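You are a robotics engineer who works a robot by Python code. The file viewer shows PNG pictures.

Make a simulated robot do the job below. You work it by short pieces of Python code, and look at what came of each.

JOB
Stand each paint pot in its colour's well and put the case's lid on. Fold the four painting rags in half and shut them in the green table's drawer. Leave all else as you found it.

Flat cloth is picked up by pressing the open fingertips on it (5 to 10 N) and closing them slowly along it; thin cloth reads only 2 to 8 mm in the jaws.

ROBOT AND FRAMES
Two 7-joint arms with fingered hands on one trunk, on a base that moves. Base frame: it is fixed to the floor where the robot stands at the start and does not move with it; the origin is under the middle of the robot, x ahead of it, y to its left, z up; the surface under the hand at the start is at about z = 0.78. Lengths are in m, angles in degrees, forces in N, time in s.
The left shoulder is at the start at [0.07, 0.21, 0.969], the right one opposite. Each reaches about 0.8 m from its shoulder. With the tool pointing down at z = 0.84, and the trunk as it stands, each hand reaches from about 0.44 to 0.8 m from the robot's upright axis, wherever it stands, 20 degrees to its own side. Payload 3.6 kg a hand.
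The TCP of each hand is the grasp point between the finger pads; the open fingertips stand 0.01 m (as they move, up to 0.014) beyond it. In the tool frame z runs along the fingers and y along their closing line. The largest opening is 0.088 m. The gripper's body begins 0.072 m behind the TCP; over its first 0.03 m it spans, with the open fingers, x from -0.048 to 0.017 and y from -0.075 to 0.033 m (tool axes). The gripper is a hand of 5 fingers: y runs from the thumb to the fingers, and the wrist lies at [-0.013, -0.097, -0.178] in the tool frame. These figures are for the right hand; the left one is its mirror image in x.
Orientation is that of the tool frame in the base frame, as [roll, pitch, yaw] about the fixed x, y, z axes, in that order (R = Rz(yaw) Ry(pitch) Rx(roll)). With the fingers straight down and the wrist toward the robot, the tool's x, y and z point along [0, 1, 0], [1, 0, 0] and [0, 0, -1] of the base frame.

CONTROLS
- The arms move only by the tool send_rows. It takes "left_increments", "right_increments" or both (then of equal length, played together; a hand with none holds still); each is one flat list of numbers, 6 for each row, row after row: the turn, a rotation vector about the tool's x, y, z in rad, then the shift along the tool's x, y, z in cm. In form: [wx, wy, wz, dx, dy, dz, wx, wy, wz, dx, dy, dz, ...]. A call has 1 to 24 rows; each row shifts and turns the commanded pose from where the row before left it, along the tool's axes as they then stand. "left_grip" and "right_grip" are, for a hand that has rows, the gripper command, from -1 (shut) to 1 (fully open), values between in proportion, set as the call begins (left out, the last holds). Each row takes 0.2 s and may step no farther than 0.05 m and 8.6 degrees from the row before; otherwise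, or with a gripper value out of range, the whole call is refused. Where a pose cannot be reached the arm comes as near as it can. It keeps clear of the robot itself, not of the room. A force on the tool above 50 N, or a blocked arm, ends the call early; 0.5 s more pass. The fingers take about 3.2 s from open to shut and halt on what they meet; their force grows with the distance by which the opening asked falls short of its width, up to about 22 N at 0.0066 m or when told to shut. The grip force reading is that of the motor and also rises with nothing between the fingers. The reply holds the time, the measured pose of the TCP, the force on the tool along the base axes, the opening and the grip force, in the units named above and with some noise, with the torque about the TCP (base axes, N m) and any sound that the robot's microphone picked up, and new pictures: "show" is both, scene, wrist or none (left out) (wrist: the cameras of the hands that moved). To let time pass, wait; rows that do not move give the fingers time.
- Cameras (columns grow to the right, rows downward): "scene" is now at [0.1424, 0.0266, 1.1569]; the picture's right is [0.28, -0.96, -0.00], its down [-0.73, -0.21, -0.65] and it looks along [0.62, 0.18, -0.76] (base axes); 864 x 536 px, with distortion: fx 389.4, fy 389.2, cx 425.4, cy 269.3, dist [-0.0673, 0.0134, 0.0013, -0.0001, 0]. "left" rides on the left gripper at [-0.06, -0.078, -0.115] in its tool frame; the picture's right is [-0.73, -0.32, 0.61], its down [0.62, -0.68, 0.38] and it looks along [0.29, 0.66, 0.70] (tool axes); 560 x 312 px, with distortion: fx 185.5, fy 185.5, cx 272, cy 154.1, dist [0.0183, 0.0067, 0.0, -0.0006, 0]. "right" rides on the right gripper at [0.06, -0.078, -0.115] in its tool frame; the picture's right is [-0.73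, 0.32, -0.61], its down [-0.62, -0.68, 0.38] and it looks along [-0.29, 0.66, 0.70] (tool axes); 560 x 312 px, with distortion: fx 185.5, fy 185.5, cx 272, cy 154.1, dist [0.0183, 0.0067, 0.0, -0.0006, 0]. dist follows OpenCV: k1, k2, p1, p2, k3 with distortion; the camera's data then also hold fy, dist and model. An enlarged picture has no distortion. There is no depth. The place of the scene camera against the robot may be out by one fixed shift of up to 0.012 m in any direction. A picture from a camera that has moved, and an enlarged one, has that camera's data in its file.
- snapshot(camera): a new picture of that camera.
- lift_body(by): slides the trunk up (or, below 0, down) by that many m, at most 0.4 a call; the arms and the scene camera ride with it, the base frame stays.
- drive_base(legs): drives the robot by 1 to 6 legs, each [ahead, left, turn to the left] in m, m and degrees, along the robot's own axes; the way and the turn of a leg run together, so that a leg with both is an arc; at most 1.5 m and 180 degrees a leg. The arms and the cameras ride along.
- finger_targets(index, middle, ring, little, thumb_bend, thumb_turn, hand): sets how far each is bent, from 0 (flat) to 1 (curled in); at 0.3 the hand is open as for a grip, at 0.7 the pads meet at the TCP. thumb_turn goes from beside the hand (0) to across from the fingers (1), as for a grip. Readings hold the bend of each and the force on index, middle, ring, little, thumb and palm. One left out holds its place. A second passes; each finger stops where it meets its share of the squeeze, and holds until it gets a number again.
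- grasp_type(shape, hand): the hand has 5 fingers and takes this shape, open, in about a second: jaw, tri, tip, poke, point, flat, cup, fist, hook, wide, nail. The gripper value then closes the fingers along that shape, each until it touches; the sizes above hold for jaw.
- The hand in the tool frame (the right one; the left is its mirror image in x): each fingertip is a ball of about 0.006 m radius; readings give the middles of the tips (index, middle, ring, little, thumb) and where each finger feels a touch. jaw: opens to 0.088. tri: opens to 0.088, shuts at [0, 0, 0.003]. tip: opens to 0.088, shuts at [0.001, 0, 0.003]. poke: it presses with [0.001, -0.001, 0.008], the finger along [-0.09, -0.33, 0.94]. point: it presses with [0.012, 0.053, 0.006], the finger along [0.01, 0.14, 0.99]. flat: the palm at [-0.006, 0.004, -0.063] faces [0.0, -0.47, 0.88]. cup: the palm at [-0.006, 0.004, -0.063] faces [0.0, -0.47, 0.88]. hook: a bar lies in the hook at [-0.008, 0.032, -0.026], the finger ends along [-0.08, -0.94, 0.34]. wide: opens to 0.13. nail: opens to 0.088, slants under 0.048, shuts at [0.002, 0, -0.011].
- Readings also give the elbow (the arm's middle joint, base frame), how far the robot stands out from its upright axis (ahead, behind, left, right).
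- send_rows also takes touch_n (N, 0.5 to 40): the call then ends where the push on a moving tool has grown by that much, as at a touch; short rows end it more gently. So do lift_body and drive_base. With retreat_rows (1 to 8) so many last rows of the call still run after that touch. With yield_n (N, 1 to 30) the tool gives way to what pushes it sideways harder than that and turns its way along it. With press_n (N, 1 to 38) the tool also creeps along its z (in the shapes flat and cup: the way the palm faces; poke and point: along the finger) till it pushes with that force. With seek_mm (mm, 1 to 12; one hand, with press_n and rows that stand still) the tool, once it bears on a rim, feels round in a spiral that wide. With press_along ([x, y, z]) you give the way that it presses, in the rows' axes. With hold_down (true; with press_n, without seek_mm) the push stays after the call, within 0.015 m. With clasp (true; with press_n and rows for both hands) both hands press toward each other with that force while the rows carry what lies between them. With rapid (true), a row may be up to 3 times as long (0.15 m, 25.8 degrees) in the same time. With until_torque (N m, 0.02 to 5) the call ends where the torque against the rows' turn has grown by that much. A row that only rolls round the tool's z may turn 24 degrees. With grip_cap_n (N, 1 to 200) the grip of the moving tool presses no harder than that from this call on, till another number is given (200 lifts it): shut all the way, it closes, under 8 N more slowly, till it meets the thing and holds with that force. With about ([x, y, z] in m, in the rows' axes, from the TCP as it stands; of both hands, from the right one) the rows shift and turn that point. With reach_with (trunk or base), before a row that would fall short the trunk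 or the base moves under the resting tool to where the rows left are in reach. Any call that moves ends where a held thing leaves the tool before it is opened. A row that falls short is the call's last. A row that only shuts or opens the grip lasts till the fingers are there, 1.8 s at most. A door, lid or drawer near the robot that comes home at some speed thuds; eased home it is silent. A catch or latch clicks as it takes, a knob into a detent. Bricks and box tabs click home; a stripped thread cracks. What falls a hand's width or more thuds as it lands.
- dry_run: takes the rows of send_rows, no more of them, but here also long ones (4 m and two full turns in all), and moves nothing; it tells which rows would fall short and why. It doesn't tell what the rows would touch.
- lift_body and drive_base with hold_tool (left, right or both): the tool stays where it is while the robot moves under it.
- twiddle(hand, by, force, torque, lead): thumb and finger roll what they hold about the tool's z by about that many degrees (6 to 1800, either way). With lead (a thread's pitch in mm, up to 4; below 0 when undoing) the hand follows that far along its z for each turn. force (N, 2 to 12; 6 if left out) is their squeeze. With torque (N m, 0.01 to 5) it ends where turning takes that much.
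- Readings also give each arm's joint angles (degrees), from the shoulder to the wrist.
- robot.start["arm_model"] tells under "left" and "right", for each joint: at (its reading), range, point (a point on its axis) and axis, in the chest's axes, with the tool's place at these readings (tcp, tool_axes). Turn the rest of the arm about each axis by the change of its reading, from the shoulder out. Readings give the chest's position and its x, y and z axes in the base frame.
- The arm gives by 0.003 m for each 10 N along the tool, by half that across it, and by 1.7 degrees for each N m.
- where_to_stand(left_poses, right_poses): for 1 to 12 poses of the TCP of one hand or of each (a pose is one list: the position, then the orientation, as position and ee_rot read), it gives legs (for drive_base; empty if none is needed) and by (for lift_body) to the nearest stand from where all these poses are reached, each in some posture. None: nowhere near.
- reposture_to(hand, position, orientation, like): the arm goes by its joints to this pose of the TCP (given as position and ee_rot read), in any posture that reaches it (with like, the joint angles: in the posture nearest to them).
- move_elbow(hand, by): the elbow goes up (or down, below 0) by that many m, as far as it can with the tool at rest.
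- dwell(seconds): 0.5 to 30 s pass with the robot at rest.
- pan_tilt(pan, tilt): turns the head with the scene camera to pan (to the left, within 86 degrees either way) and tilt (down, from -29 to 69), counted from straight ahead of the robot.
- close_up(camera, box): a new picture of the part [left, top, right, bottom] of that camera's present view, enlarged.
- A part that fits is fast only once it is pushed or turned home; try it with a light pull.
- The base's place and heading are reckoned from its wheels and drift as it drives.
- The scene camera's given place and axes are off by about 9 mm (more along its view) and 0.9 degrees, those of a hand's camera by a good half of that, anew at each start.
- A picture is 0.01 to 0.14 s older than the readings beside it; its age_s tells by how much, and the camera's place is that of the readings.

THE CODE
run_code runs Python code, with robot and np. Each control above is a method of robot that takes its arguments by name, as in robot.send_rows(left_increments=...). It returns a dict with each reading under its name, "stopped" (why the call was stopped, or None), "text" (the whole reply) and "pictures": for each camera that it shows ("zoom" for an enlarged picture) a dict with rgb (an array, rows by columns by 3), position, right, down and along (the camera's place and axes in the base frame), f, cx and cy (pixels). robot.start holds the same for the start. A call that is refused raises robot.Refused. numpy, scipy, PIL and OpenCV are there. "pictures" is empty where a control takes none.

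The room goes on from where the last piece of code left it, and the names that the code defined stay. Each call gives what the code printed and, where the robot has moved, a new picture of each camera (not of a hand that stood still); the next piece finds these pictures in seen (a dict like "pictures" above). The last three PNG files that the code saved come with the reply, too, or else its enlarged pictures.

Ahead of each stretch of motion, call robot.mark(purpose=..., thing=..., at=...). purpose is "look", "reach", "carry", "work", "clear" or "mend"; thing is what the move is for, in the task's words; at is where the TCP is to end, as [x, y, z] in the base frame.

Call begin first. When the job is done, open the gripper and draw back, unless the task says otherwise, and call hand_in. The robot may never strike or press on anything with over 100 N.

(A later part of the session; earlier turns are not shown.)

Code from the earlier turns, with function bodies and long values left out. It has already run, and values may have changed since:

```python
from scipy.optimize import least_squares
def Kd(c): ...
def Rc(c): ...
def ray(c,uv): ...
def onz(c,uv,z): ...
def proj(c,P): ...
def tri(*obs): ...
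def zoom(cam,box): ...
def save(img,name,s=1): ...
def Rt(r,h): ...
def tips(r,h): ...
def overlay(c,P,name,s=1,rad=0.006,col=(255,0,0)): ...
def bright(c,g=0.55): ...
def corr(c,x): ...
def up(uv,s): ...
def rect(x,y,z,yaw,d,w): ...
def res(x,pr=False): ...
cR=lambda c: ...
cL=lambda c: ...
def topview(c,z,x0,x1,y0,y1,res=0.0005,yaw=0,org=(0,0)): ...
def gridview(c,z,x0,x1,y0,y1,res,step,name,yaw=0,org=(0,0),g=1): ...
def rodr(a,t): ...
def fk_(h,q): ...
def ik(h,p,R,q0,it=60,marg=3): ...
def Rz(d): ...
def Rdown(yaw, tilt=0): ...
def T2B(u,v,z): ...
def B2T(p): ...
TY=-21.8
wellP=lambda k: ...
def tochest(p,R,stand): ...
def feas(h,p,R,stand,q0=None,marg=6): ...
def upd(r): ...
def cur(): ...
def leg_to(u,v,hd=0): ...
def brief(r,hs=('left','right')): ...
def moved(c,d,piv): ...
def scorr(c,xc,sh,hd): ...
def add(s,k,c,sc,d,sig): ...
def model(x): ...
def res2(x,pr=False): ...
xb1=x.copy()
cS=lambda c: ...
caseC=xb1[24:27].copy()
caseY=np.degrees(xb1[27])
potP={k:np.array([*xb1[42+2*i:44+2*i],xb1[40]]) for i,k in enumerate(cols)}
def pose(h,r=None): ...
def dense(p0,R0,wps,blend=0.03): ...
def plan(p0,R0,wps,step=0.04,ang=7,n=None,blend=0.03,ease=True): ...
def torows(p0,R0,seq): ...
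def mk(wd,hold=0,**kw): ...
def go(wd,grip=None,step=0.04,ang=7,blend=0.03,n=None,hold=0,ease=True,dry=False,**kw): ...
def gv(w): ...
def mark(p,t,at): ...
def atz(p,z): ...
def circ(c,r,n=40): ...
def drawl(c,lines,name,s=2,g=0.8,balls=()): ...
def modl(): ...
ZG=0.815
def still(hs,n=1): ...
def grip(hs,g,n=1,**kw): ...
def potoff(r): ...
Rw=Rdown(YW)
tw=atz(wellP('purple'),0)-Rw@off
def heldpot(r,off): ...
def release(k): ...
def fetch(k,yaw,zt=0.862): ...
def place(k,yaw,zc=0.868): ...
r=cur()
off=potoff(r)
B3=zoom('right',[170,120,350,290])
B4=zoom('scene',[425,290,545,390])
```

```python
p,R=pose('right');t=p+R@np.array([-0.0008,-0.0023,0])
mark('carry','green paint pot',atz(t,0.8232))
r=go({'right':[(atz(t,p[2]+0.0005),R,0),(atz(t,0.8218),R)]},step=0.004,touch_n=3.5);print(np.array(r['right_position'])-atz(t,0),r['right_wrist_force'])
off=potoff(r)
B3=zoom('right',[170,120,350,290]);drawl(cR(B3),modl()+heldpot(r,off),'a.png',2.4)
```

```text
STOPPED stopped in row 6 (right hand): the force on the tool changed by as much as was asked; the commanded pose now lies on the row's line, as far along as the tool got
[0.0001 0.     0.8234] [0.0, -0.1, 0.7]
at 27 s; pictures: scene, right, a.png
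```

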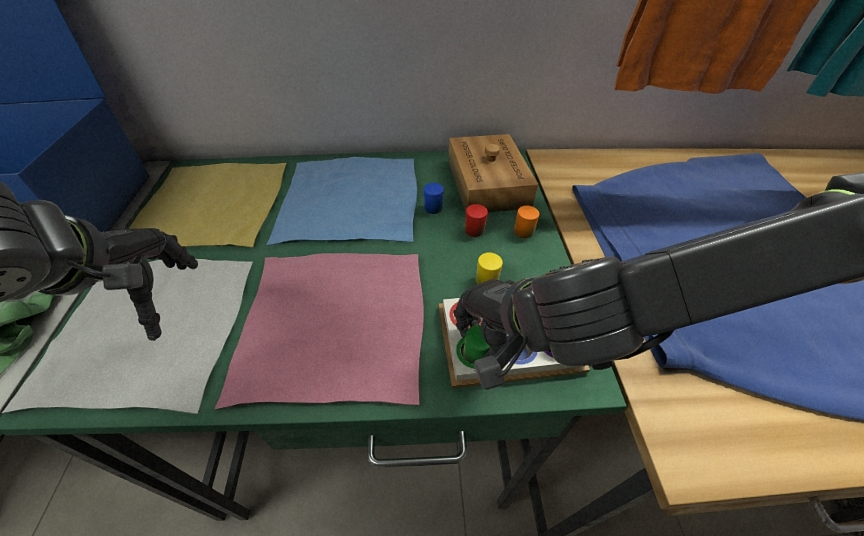

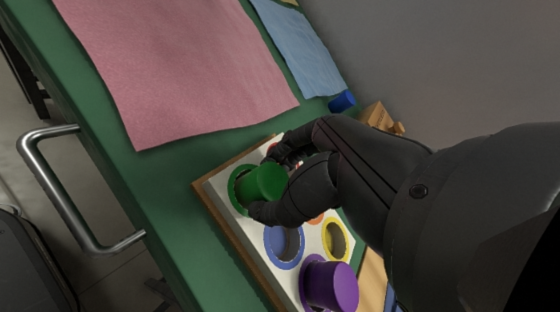

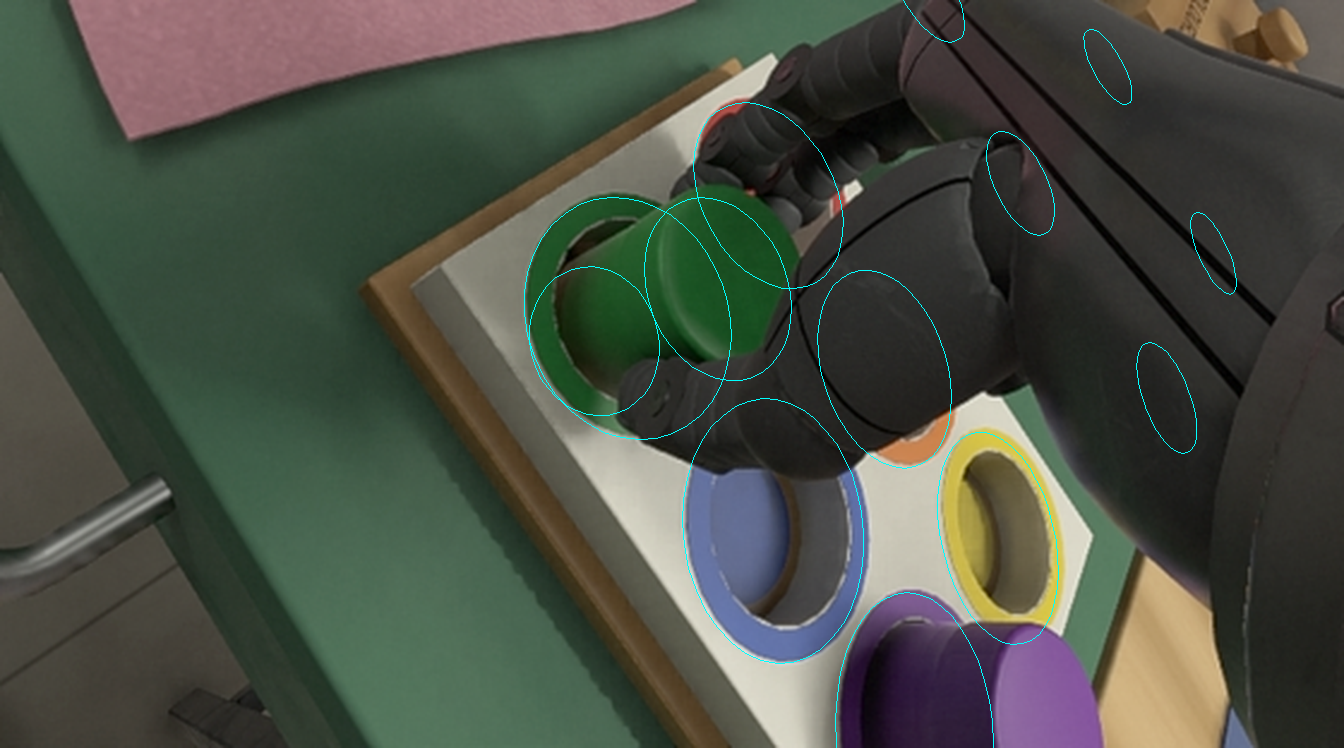

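```python
OFF=np.array([0.0003,0.0004,0])
def hover(k,yaw,zc=0.877):
    global tw,Rw
    Rw=Rdown(TY+yaw);tw=atz(wellP(k),0)-Rw@OFF;p0,R0_=pose('right')
    mark('carry',k+' paint pot',atz(tw,0.8232))
    w={'right':[(atz(p0,zc),R0_),(atz(tw,zc),Rw),(atz(tw,0.845),Rw)]}
    d=go(w,dry=True,blend=0.015)
    assert d.startswith('every row'),d
    r=go(w,step=0.04,blend=0.015);print('hover',np.array(r['right_position'])-atz(tw,0.845),r['right_wrist_force'])
def check():
    r=cur();B3=zoom('right',[190,135,320,245]);drawl(cR(B3),modl()+heldpot(r,OFF),'a.png',2)
    uv=proj(cS(robot.snapshot(camera='scene')['pictures']['scene']),atz(tw,0.815))[0]
    B4=zoom('scene',[int(uv[0]-70),int(uv[1]-45),int(uv[0]+70),int(uv[1]+45)]);drawl(cS(B4),modl()+heldpot(r,OFF),'b.png',1.2,g=0.6)
def down(d=(0,0)):
    t=tw+Rw@np.array([d[0],d[1],0]);p,R=pose('right')
    r=go({'right':[(atz(t,0.842),Rw,0),(atz(t,0.8222),Rw)]},step=0.006,touch_n=3.5);print('down',np.array(r['right_position'])-atz(t,0),r['right_wrist_force'],r['right_joint angles'])
    assert r['right_position'][2]<0.826
release('green');fetch('blue',5);hover('blue',15);check()
```

```text
at [ 0.0009 -0.0004 -0.0008] [0.1, -0.4, 0.3] 0.0496
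grip 0.0286 [4.5, 3.5, 0.0, 0.1, 7.7, 0.0] [ 0.     -0.0014  0.    ] [-0.1, -0.1, 0.3]
hover [-0.001  -0.0001 -0.0004] [0.5, 0.0, 0.0]
at 37 s; pictures: scene, right, a.png, b.png
```

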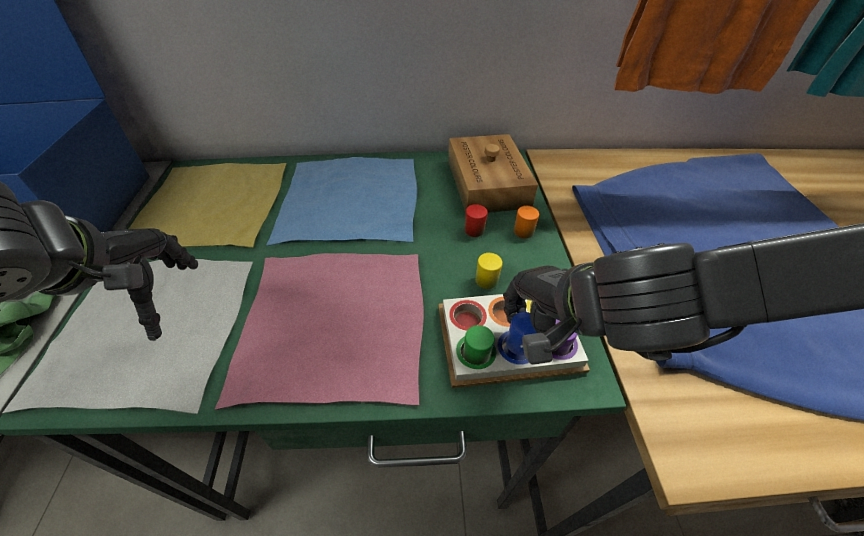

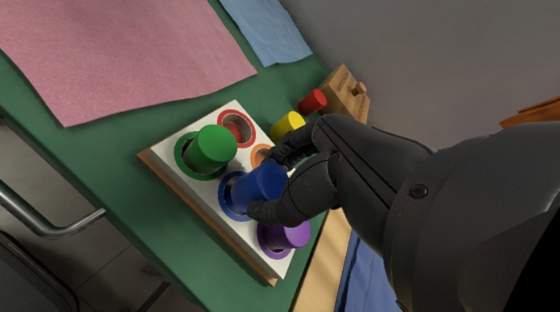

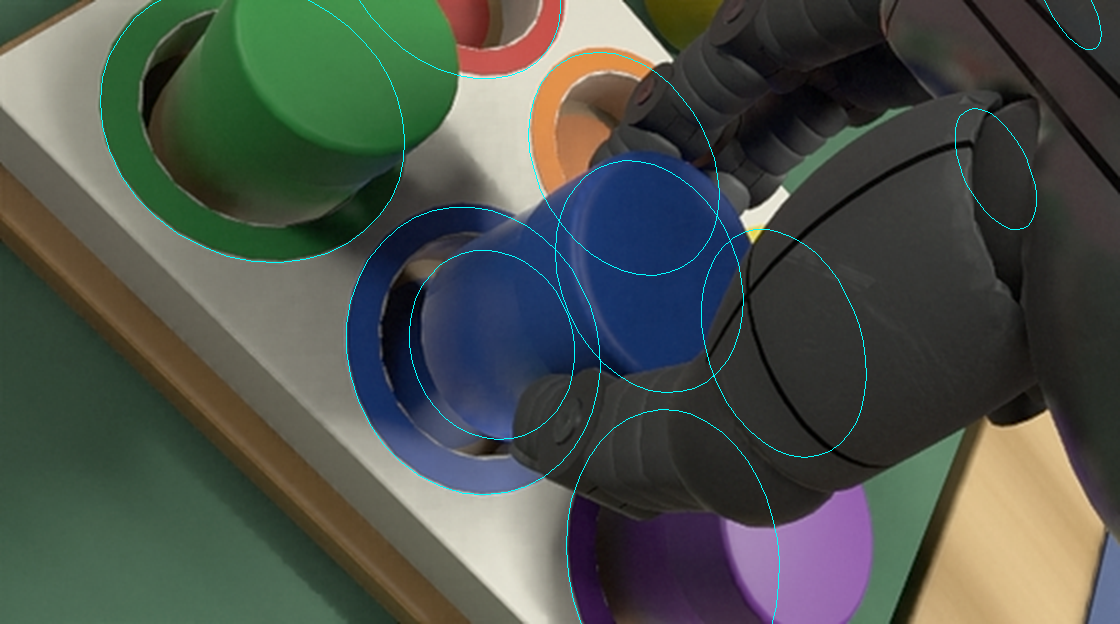

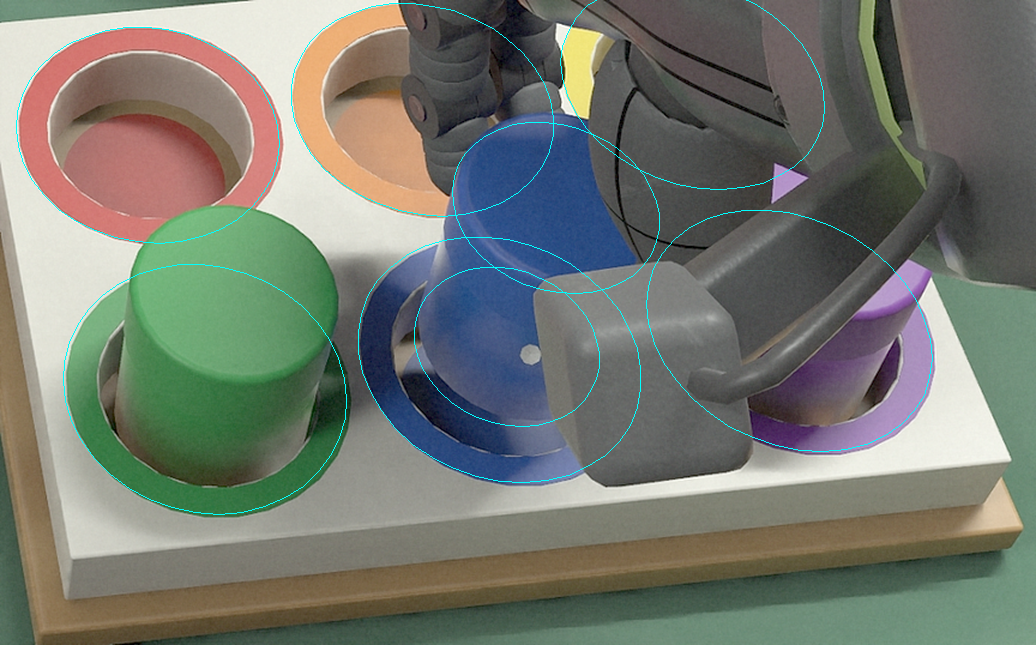

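```python
down();release('blue');fetch('yellow',25,zt=0.866);hover('yellow',35,zc=0.866);check()
```

```text
down [-0.      0.0003  0.8228] [0.4, -1.0, 1.5] [106.0, 52.8, -119.3, 142.6, -136.8, 65.9, -92.0]
at [ 0.0001 -0.0007  0.    ] [0.1, 0.1, 0.1] 0.0502
grip 0.0277 [2.8, 3.1, 0.1, 0.0, 5.6, 0.0] [ 0.    -0.002  0.   ] [-0.1, -0.3, 0.3]
hover [-0.0004 -0.0005 -0.0003] [0.2, 0.0, 0.2]
at 47 s; pictures: scene, right, a.png, b.png
```

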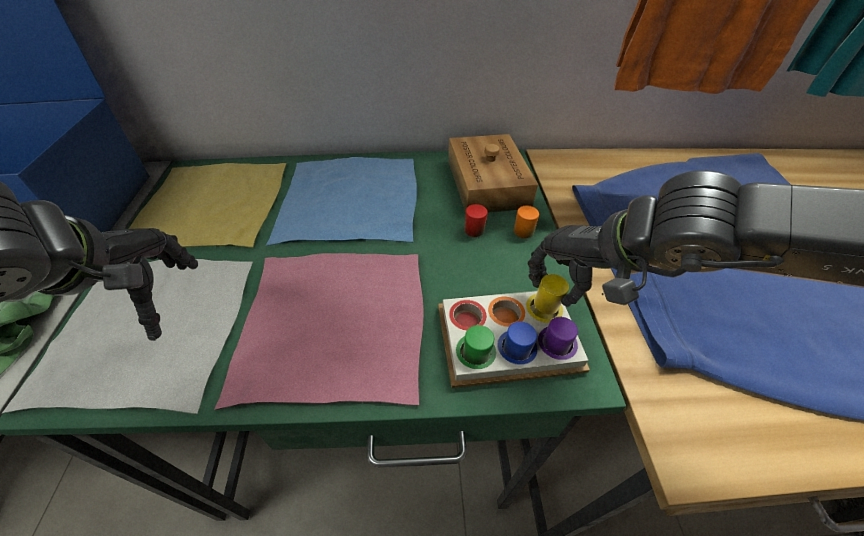

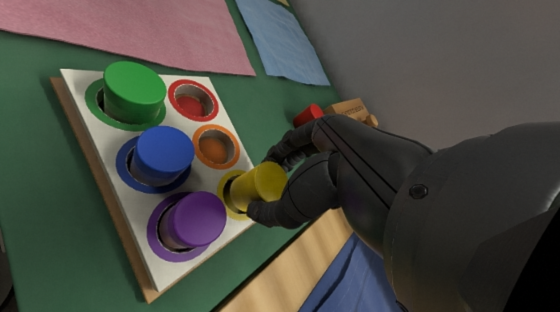

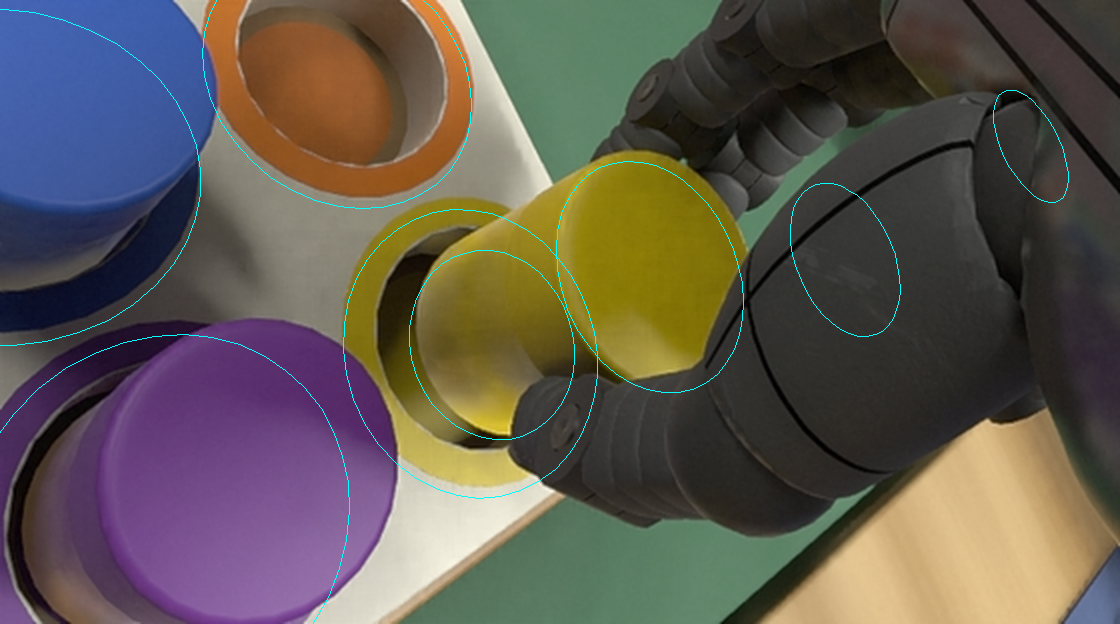

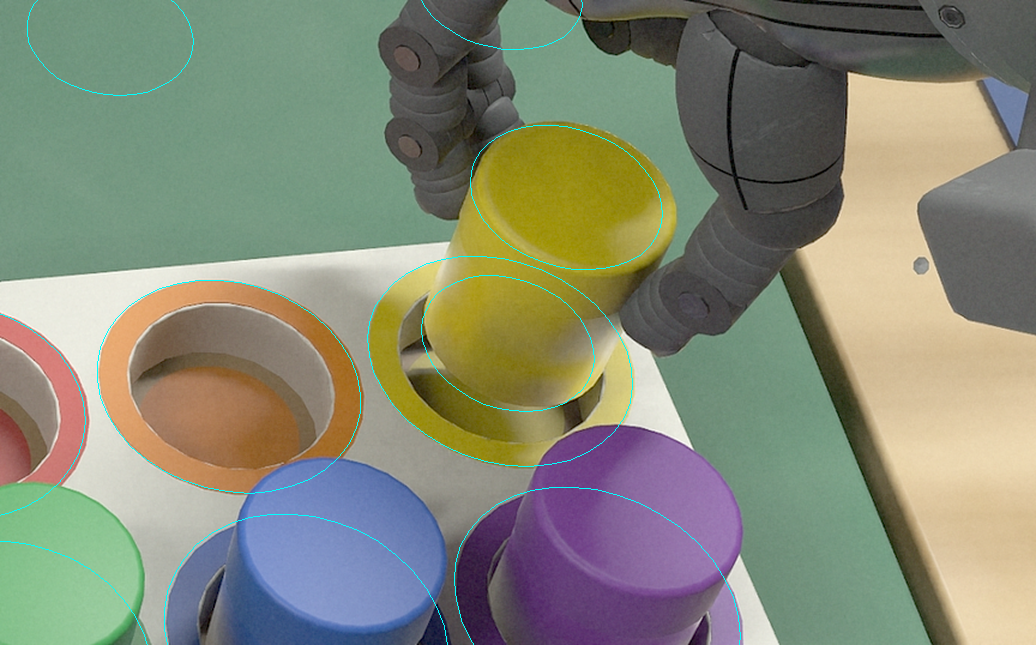

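```python
down((0.0005,0));release('yellow');fetch('orange',18,zt=0.862);hover('orange',38,zc=0.876);check()
```

```text
STOPPED stopped in row 5 (right hand): the force on the tool changed by as much as was asked; the commanded pose now lies on the row's line, as far along as the tool got
down [0.0001 0.0007 0.8233] [-0.3, -0.1, 0.5] [108.7, 62.7, -121.4, 126.3, -115.2, 41.7, -140.6]
at [ 0.0008 -0.0002  0.0001] [-0.1, 0.3, 0.7] 0.0498
grip 0.0292 [3.9, 3.2, 0.0, 0.0, 7.2, 0.0] [ 0.     -0.0014  0.    ] [-0.2, 0.0, 0.8]
hover [-0.0007 -0.0001 -0.0002] [0.0, -0.5, -0.1]
at 57 s; pictures: scene, right, a.png, b.png
```

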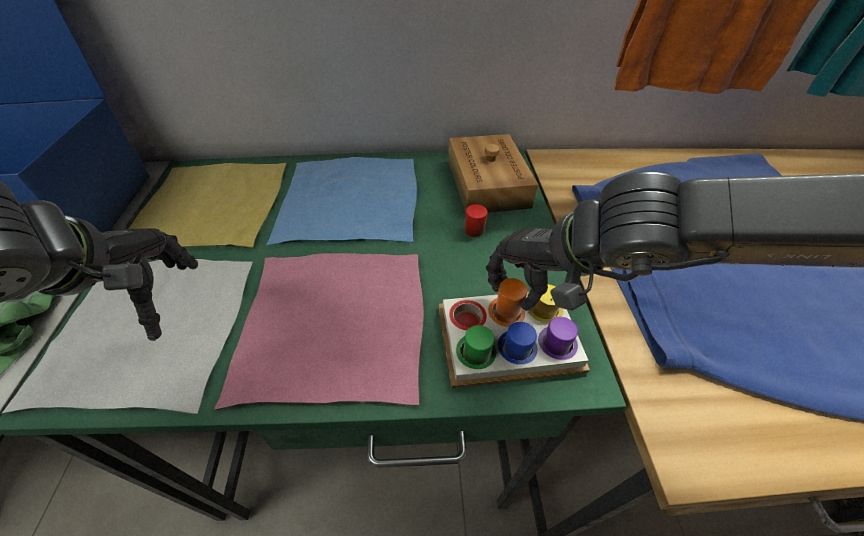

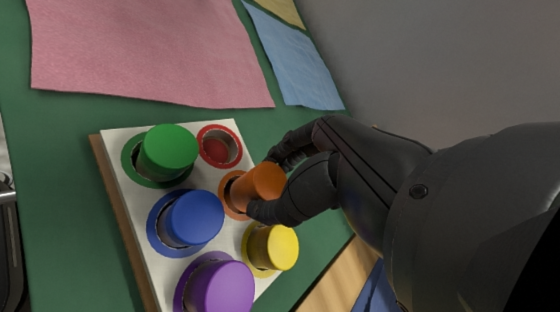

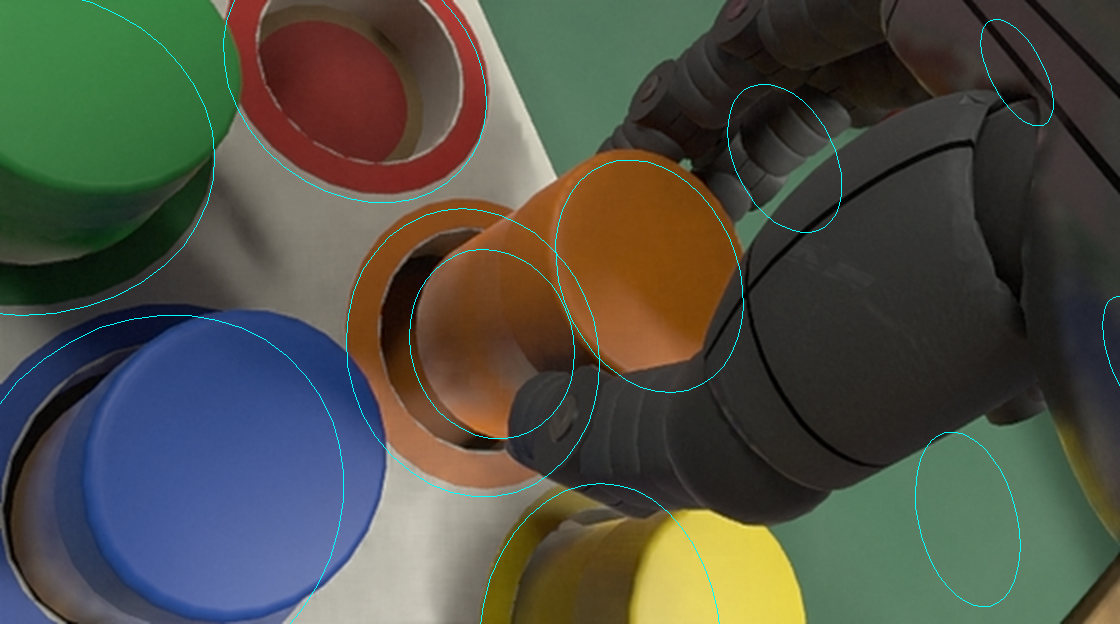

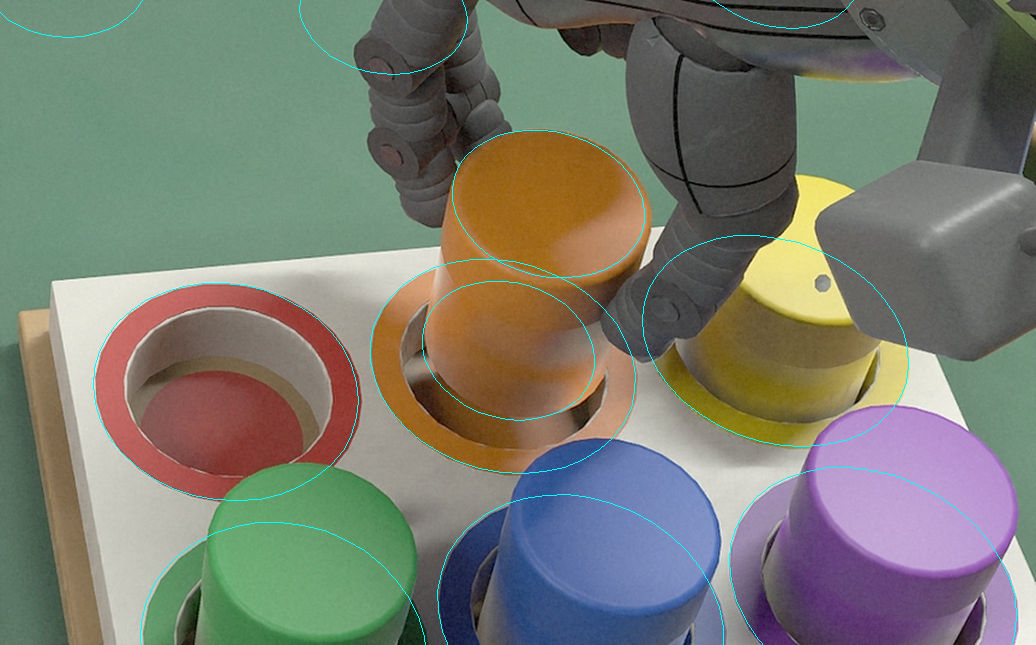

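```python
def release(k):
    p,R=pose('right');mark('clear',k+' paint pot',atz(p,0.858));grip(['right'],gv(0.043))
def fetch(k,yaw,zt=0.862,op=0.047):
    p,R=pose('right');Rp=Rdown(TY+yaw);t=atz(potP[k],ZG)-Rp@np.array([0,0.0008,0])
    mark('reach',k+' paint pot',t)
    w={'right':[(atz(p,zt),R),(atz(t,zt),Rp),(t,Rp)]}
    d=go(w,dry=True,blend=0.02)
    assert d.startswith('every row'),d
    r=go(w,grip=gv(op),step=0.035,blend=0.02);print('at',np.array(r['right_position'])-t,r['right_wrist_force'],r['right_grip_width'])
    r=grip(['right'],-1,grip_cap_n=8);print('grip',r['right_grip_width'],r['right_finger forces'],potoff(r),r['right_wrist_force'])
    assert 0.025<r['right_grip_width']<0.036
down((0.0005,0));release('orange');fetch('red',30,zt=0.862);hover('red',42,zc=0.868);check()
```

```text
STOPPED stopped in row 5 (right hand): the force on the tool changed by as much as was asked; the commanded pose now lies on the row's line, as far along as the tool got
down [-0.0002  0.0001  0.8243] [0.1, -0.1, 1.4] [106.2, 53.9, -118.4, 127.0, -120.1, 43.5, -130.9]
at [ 0.0007  0.0008 -0.0005] [0.1, 0.0, 0.7] 0.0464
grip 0.0288 [3.8, 3.3, 0.0, 0.0, 7.4, 0.0] [ 0.     -0.0005  0.    ] [0.3, -0.5, 0.8]
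hover [-0.0006 -0.     -0.0001] [0.0, -0.3, -0.1]
at 67 s; pictures: scene, right, a.png, b.png
```

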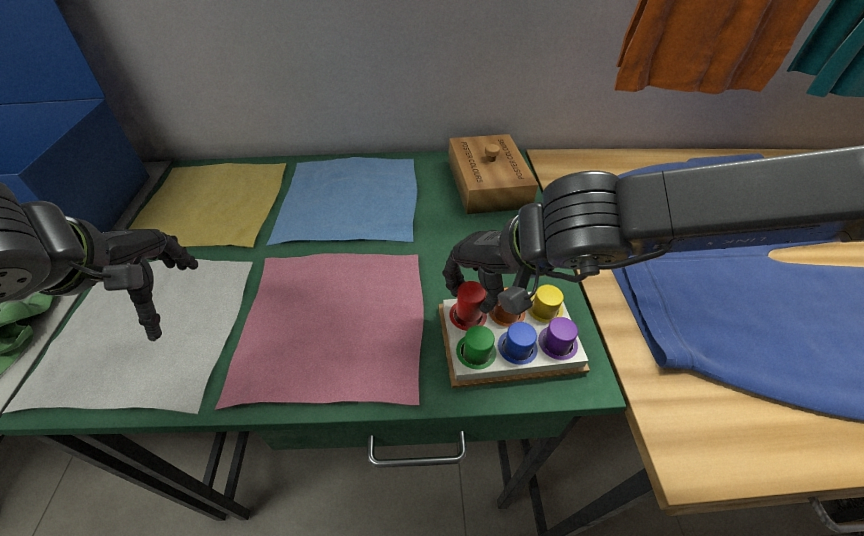

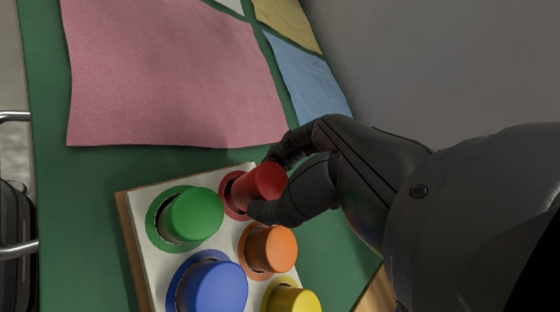

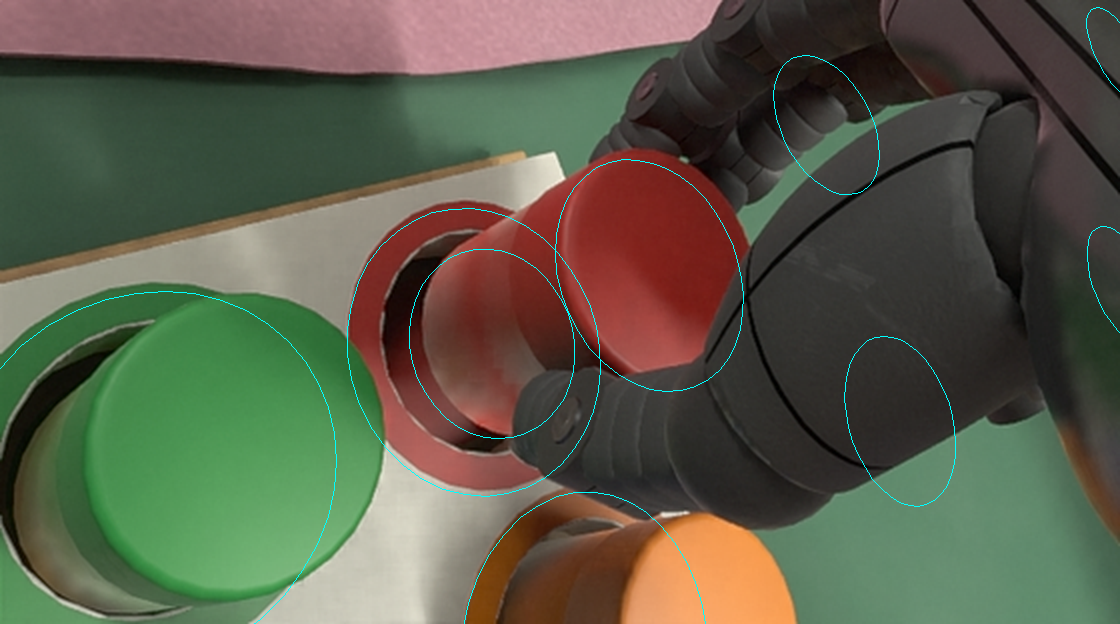

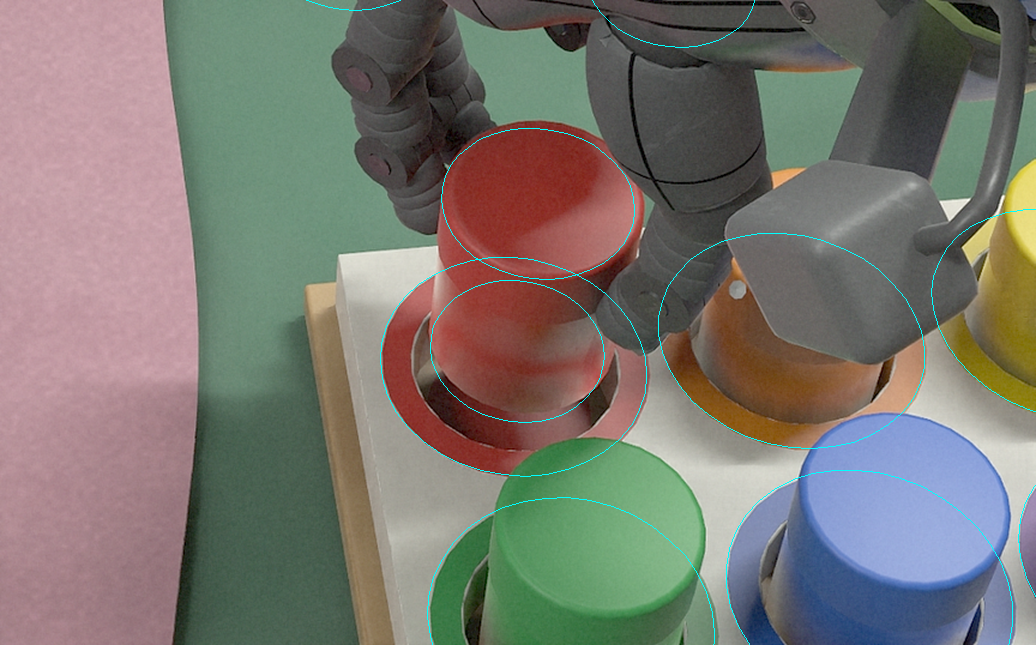

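```python
down((0.0003,-0.0003));release('red')
knob=np.array([xb1[30],xb1[31],0.8566]);lidY=np.degrees(xb1[33])
print(B2T(knob),B2T(caseC),B2T([*cur()['robot x, y, heading'][:2],0]),lidY,caseY)
q0=np.radians(cur()['right_joint angles'])
for s in [(-0.31,0.26,0,1.05),(-0.26,0.26,0,1.05),(-0.23,0.26,0,1.05),(-0.26,0.26,10,1.05),(-0.36,0.26,0,1.05),(-0.42,0.26,0,1.05),(-0.5,0.26,0,1.05)]:
    out=[]
    for n,p in [('knob',atz(knob,0.853)),('knobup',atz(knob,0.89)),('case',atz(caseC,0.86)),('caseup',atz(caseC,0.92))]:
        ok=[y for y in range(-100,71,10) if feas('right',p,Rdown(TY+y),s,q0,marg=5)]
        out.append(f"{n}:{(ok[0],ok[-1],len(ok)) if ok else None}")
    print(s,*out)
```

```text
down [0.0001 0.0003 0.8233] [0.7, -0.2, 3.0] [104.5, 44.2, -116.4, 125.2, -122.2, 44.2, -125.7]
[0.4697 0.1047 0.8566] [0.1086 0.1277 0.803 ] [-0.3172  0.2509  0.    ] -15.77216526251705 -17.566610542246323
(-0.31, 0.26, 0, 1.05) knob:None knobup:None case:(-90, 50, 13) caseup:(-80, 50, 14)
(-0.26, 0.26, 0, 1.05) knob:(-40, 10, 6) knobup:(-40, 10, 6) case:(-100, 60, 7) caseup:(-90, -50, 5)
(-0.23, 0.26, 0, 1.05) knob:(-60, 20, 9) knobup:(-60, 20, 9) case:(-100, -70, 4) caseup:(-100, -60, 5)
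(-0.26, 0.26, 10, 1.05) knob:(-60, 20, 9) knobup:(-60, 20, 9) case:(-80, -70, 2) caseup:(-70, -70, 1)
(-0.36, 0.26, 0, 1.05) knob:None knobup:None case:(-80, 50, 14) caseup:(-70, 50, 13)
(-0.42, 0.26, 0, 1.05) knob:None knobup:None case:(-70, 40, 12) caseup:(-60, 40, 11)
(-0.5, 0.26, 0, 1.05) knob:None knobup:None case:(-60, 30, 10) caseup:(-60, 30, 10)
at 71 s; pictures: scene, right
```

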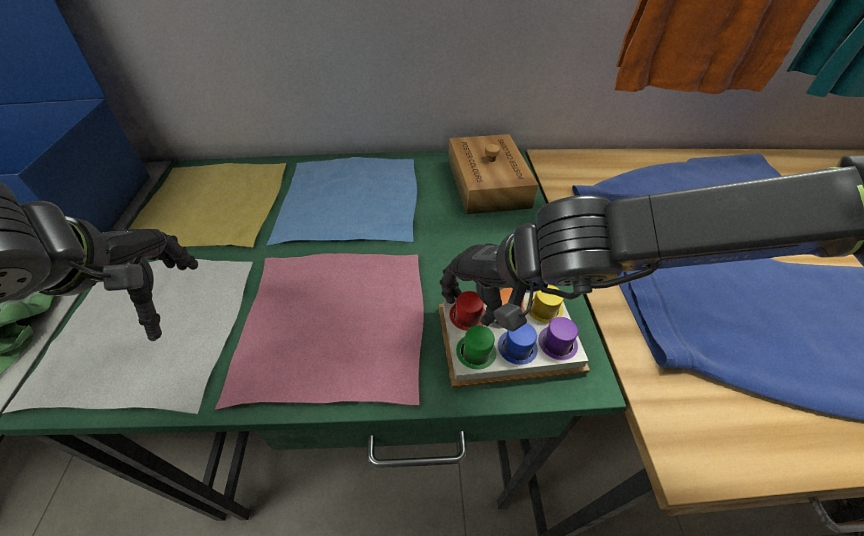

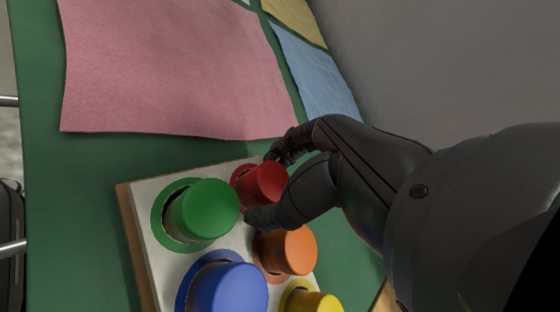

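```python
YK=TY-45;p,R=pose('right');ADV=0.07
t=atz(knob,0.885)-Rz(TY)@[ADV,0,0]
mark('reach',"case's lid",atz(knob,0.854))
w={'right':[(atz(p,0.885),R),(t,Rdown(YK))]}
d=go(w,dry=True,blend=0.025);print(d);assert d.startswith('every row')
go(w,blend=0.025,ang=8,grip=gv(0.046))
upd(robot.drive_base(legs=[[ADV,0,0]]));brief(cur(),['right']);st3=cur()
def lidlines(c,yaw,ztop,h=0.0538,d=0.1785,w=0.1268):
    a=rect(c[0],c[1],ztop,np.radians(yaw),d,w);T=np.array([a[k] for k in('FL','BL','BR','FR','FL')]);return [T,T-[0,0,h]]
def caselines():
    a=rect(*caseC,np.radians(caseY),0.1166,0.1685);b=rect(*caseC[:2],0.7865,np.radians(caseY),0.127,0.1795)
    return [np.array([q[k] for k in('FL','BL','BR','FR','FL')]) for q in(a,b)]
C1=zoom('scene',[430,130,620,260]);drawl(cS(C1),lidlines(knob,lidY,0.8318)+[circ(knob,0.015)],'a.png',1.4,balls=tips(cur(),'right')[[0,1,4]])
C2=zoom('right',[140,80,380,280]);drawl(cR(C2),lidlines(knob,lidY,0.8318)+[circ(knob,0.015)],'b.png',2.2,balls=tips(cur(),'right')[[0,1,4]])
C3=zoom('scene',[420,320,660,470]);drawl(cS(C3),caselines(),'c.png',1.4)
```

```text
every row is in reach
right fingertips at the last pose, as now bent (base frame): [[0.896, -0.186, 0.881], [0.883, -0.193, 0.88], [0.857, -0.168, 0.931], [0.847, -0.171, 0.936], [0.867, -0.139, 0.881]]
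t 76.1 stopped None base [0.3282, 0.2141, -21.8] chest [0.3323, 0.213, 1.0496]
  right T [0.4706 0.1049 0.8841] rot [-179.9, 0.0, 23.3] F [-0.1, 0.2, -0.1] w 0.0445 g 0.0 ff [0.0, 0.0, 0.0, 0.0, 0.0, 0.0] q [100.1, 4.5, -117.2, 38.5, -99.8, 74.3, -97.7]
at 76 s; pictures: scene, right, left, a.png, b.png, c.png
```

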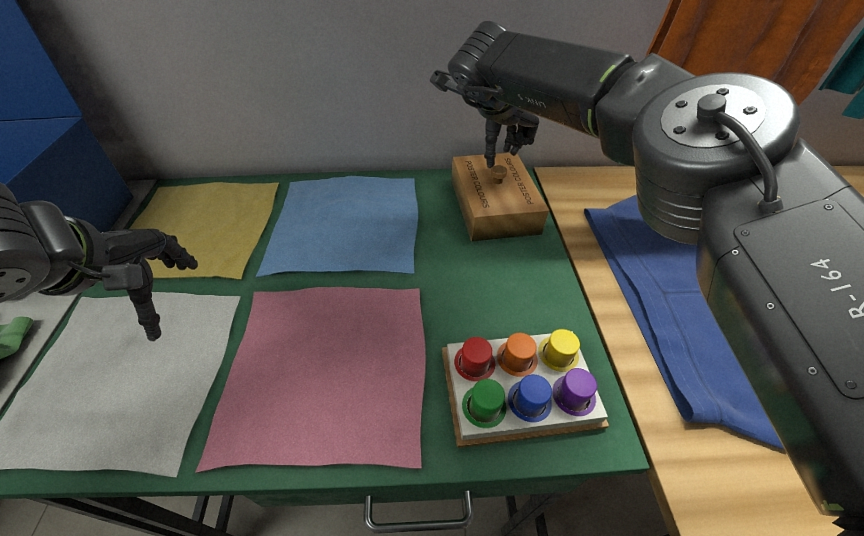

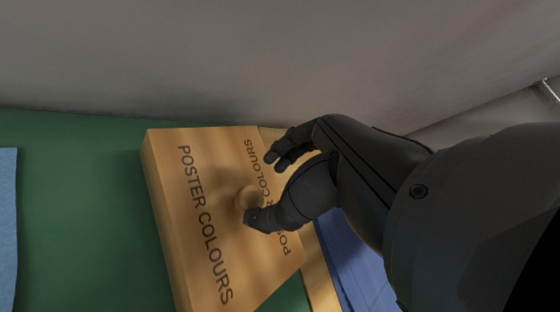

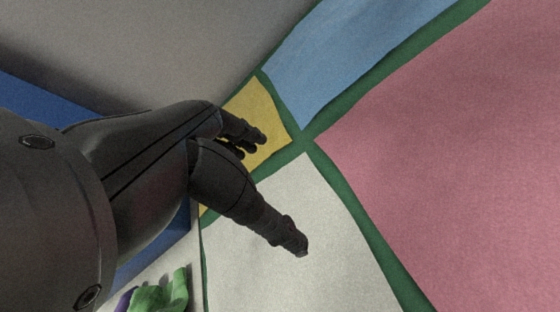

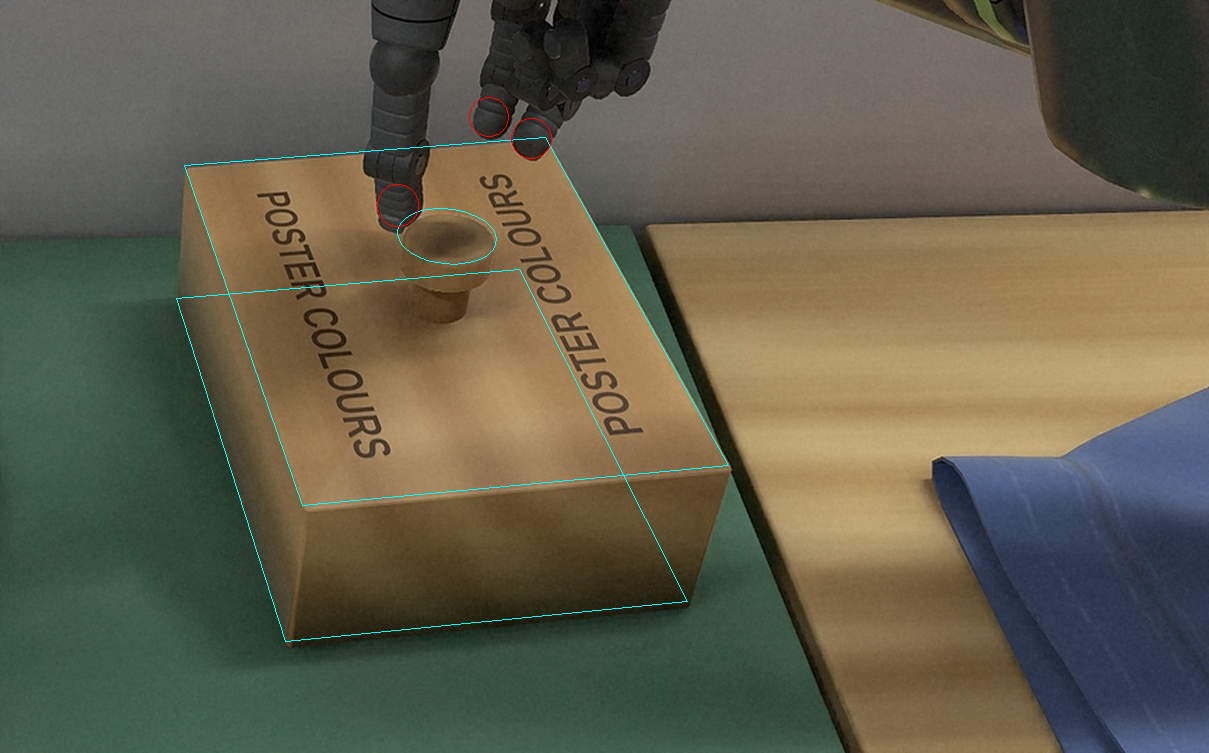

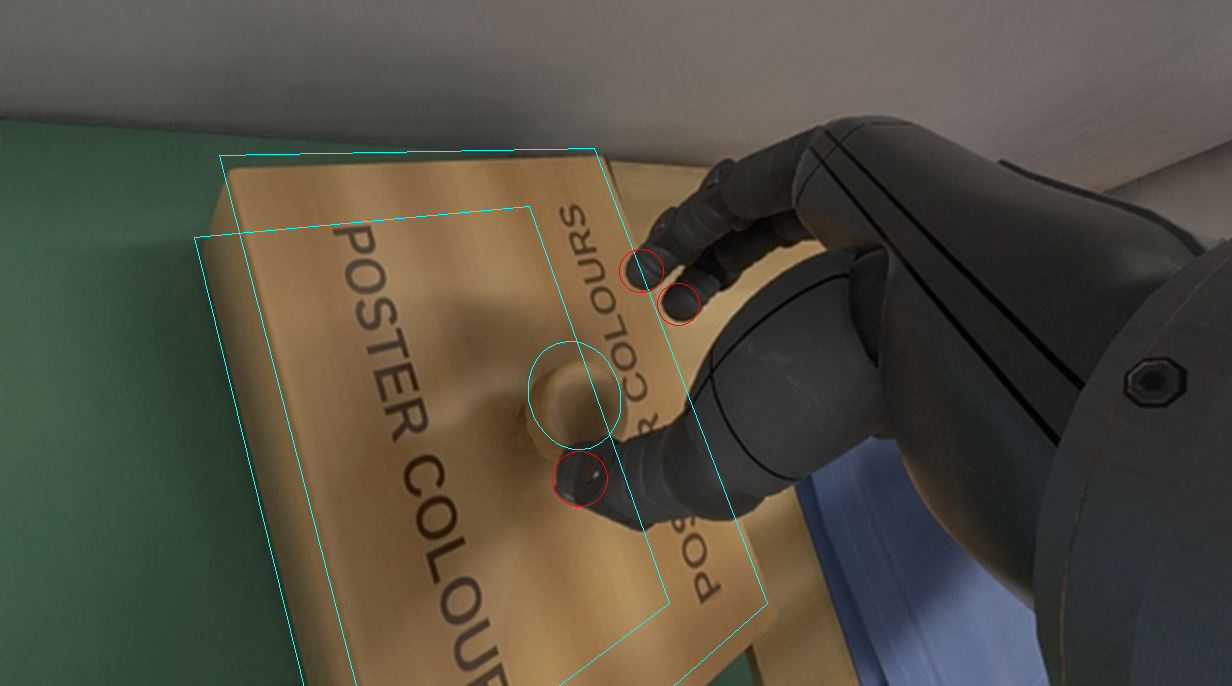

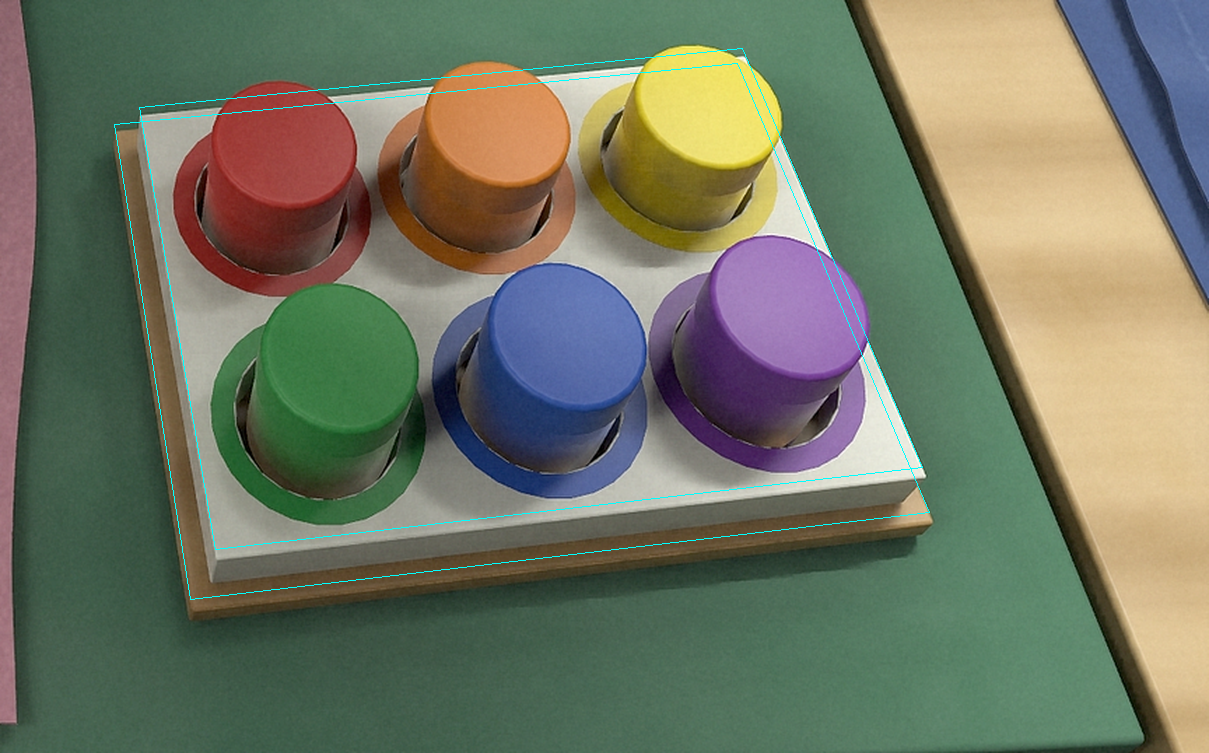

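```python
def fitrect(obs,x0,d,w,zsig=0.003,pr=True):
    def f(x):
        P=rect(x[0],x[1],x[2],x[3],d,w);r=[(x[2]-x0[2])/zsig]
        for c,k,uv,sig,dz in obs:
            p=np.array([x[0],x[1],x[2]+dz]) if k=='C' else P[k]+[0,0,dz]
            r.extend((proj(c,p)[0]-uv)/sig)
        return np.array(r)
    s=least_squares(f,x0)
    if pr: print('fit',s.x[:3],np.degrees(s.x[3]),'res',s.fun.round(1))
    return s.x
oS=[(cS(C1),k,up(uv,1.4),1.5,dz) for k,uv,dz in [('FL',(305,509),0),('FR',(730,469),0),('BL',(187,168),0),('FL',(288,646),-0.0538),('FR',(690,606),-0.0538),('C',(447,240),0.0248)]]
oR=[(cR(C2),k,up(uv,2.2),1.0,dz) for k,uv,dz in [('BL',(229,169),0),('BR',(605,156),0),('FR',(779,618),0),('C',(586,409),0.0248)]]
xl0=[knob[0],knob[1],0.8318,np.radians(lidY)];print(xl0)
a=fitrect(oS,xl0,0.1785,0.1268,0.0005);b=fitrect(oR,xl0,0.1785,0.1268,0.0005);c=fitrect(oS+oR,xl0,0.1785,0.1268)
```

```text
[np.float64(0.9427406249884265), np.float64(-0.1906342747878784), 0.8318, np.float64(-0.2752762139995983)]
fit [ 0.941  -0.1903  0.8317] -15.811698001336694 res [-0.2 -0.4  0.2  0.6  0.1 -0.6  0.1 -0.3 -0.1 -0.3 -0.2  0.9 -0.3]
fit [ 0.9379 -0.1905  0.8324] -15.919865675721205 res [ 1.3  0.6  0.4 -1.1  1.1 -1.5 -0.5  0.4 -0.2]
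fit [ 0.9384 -0.1891  0.834 ] -16.092645699351607 res [ 0.7 -0.5  0.1  1.9  0.7  0.3 -0.8 -0.4  0.2  0.8  0.7  1.9 -0.8 -1.6 -1.3 -1.1  0.4 -1.3  0.9 -0.1 -0.2]
at 76 s; pictures: none, as the robot has not moved
```

```python
knob=np.array([0.9385,-0.190,0.8566]);lidY=-15.9
Rk=Rdown(YK);t=atz(knob,0.8535)-Rk@np.array([0,0.0005,0]);p,R=pose('right')
mark('reach',"case's lid",t)
r=go({'right':[(atz(t,0.87),Rk,0.01),(t,Rk)]},step=0.015);print(np.array(r['right_position'])-t,r['right_wrist_force'])
r=grip(['right'],-1,grip_cap_n=18);brief(r,['right']);print(r['right_fingertips'],r.get('right_touch'));st4=r
C2=zoom('right',[140,80,380,280]);drawl(cR(C2),lidlines(knob,lidY,0.8318)+[circ(knob,0.015)],'b.png',2.2)
```

```text
[-0.0005  0.0004  0.0004] [-0.1, -0.6, 0.2]
t 80.1 stopped None base [0.3282, 0.2141, -21.8] chest [0.3318, 0.2132, 1.0496]
  right T [0.4642 0.1034 0.8537] rot [-179.9, 0.0, 23.3] F [0.0, -0.4, 1.7] w 0.0187 g 17.9 ff [8.7, 8.9, 0.1, 0.0, 16.4, 0.1] q [98.4, 6.2, -118.4, 43.0, -101.6, 72.3, -93.3]
[[0.0078, 0.0147, 0.003], [-0.0066, 0.0143, 0.0032], [-0.0205, -0.0042, -0.0545], [-0.0309, -0.0048, -0.0592], [-0.0004, -0.0177, 0.0022]] [[0.0058, 0.0122, 0.0048], [-0.0059, 0.0113, 0.0028], None, None, [-0.0001, -0.0147, 0.0032]]
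at 80 s; pictures: scene, right, b.png
```

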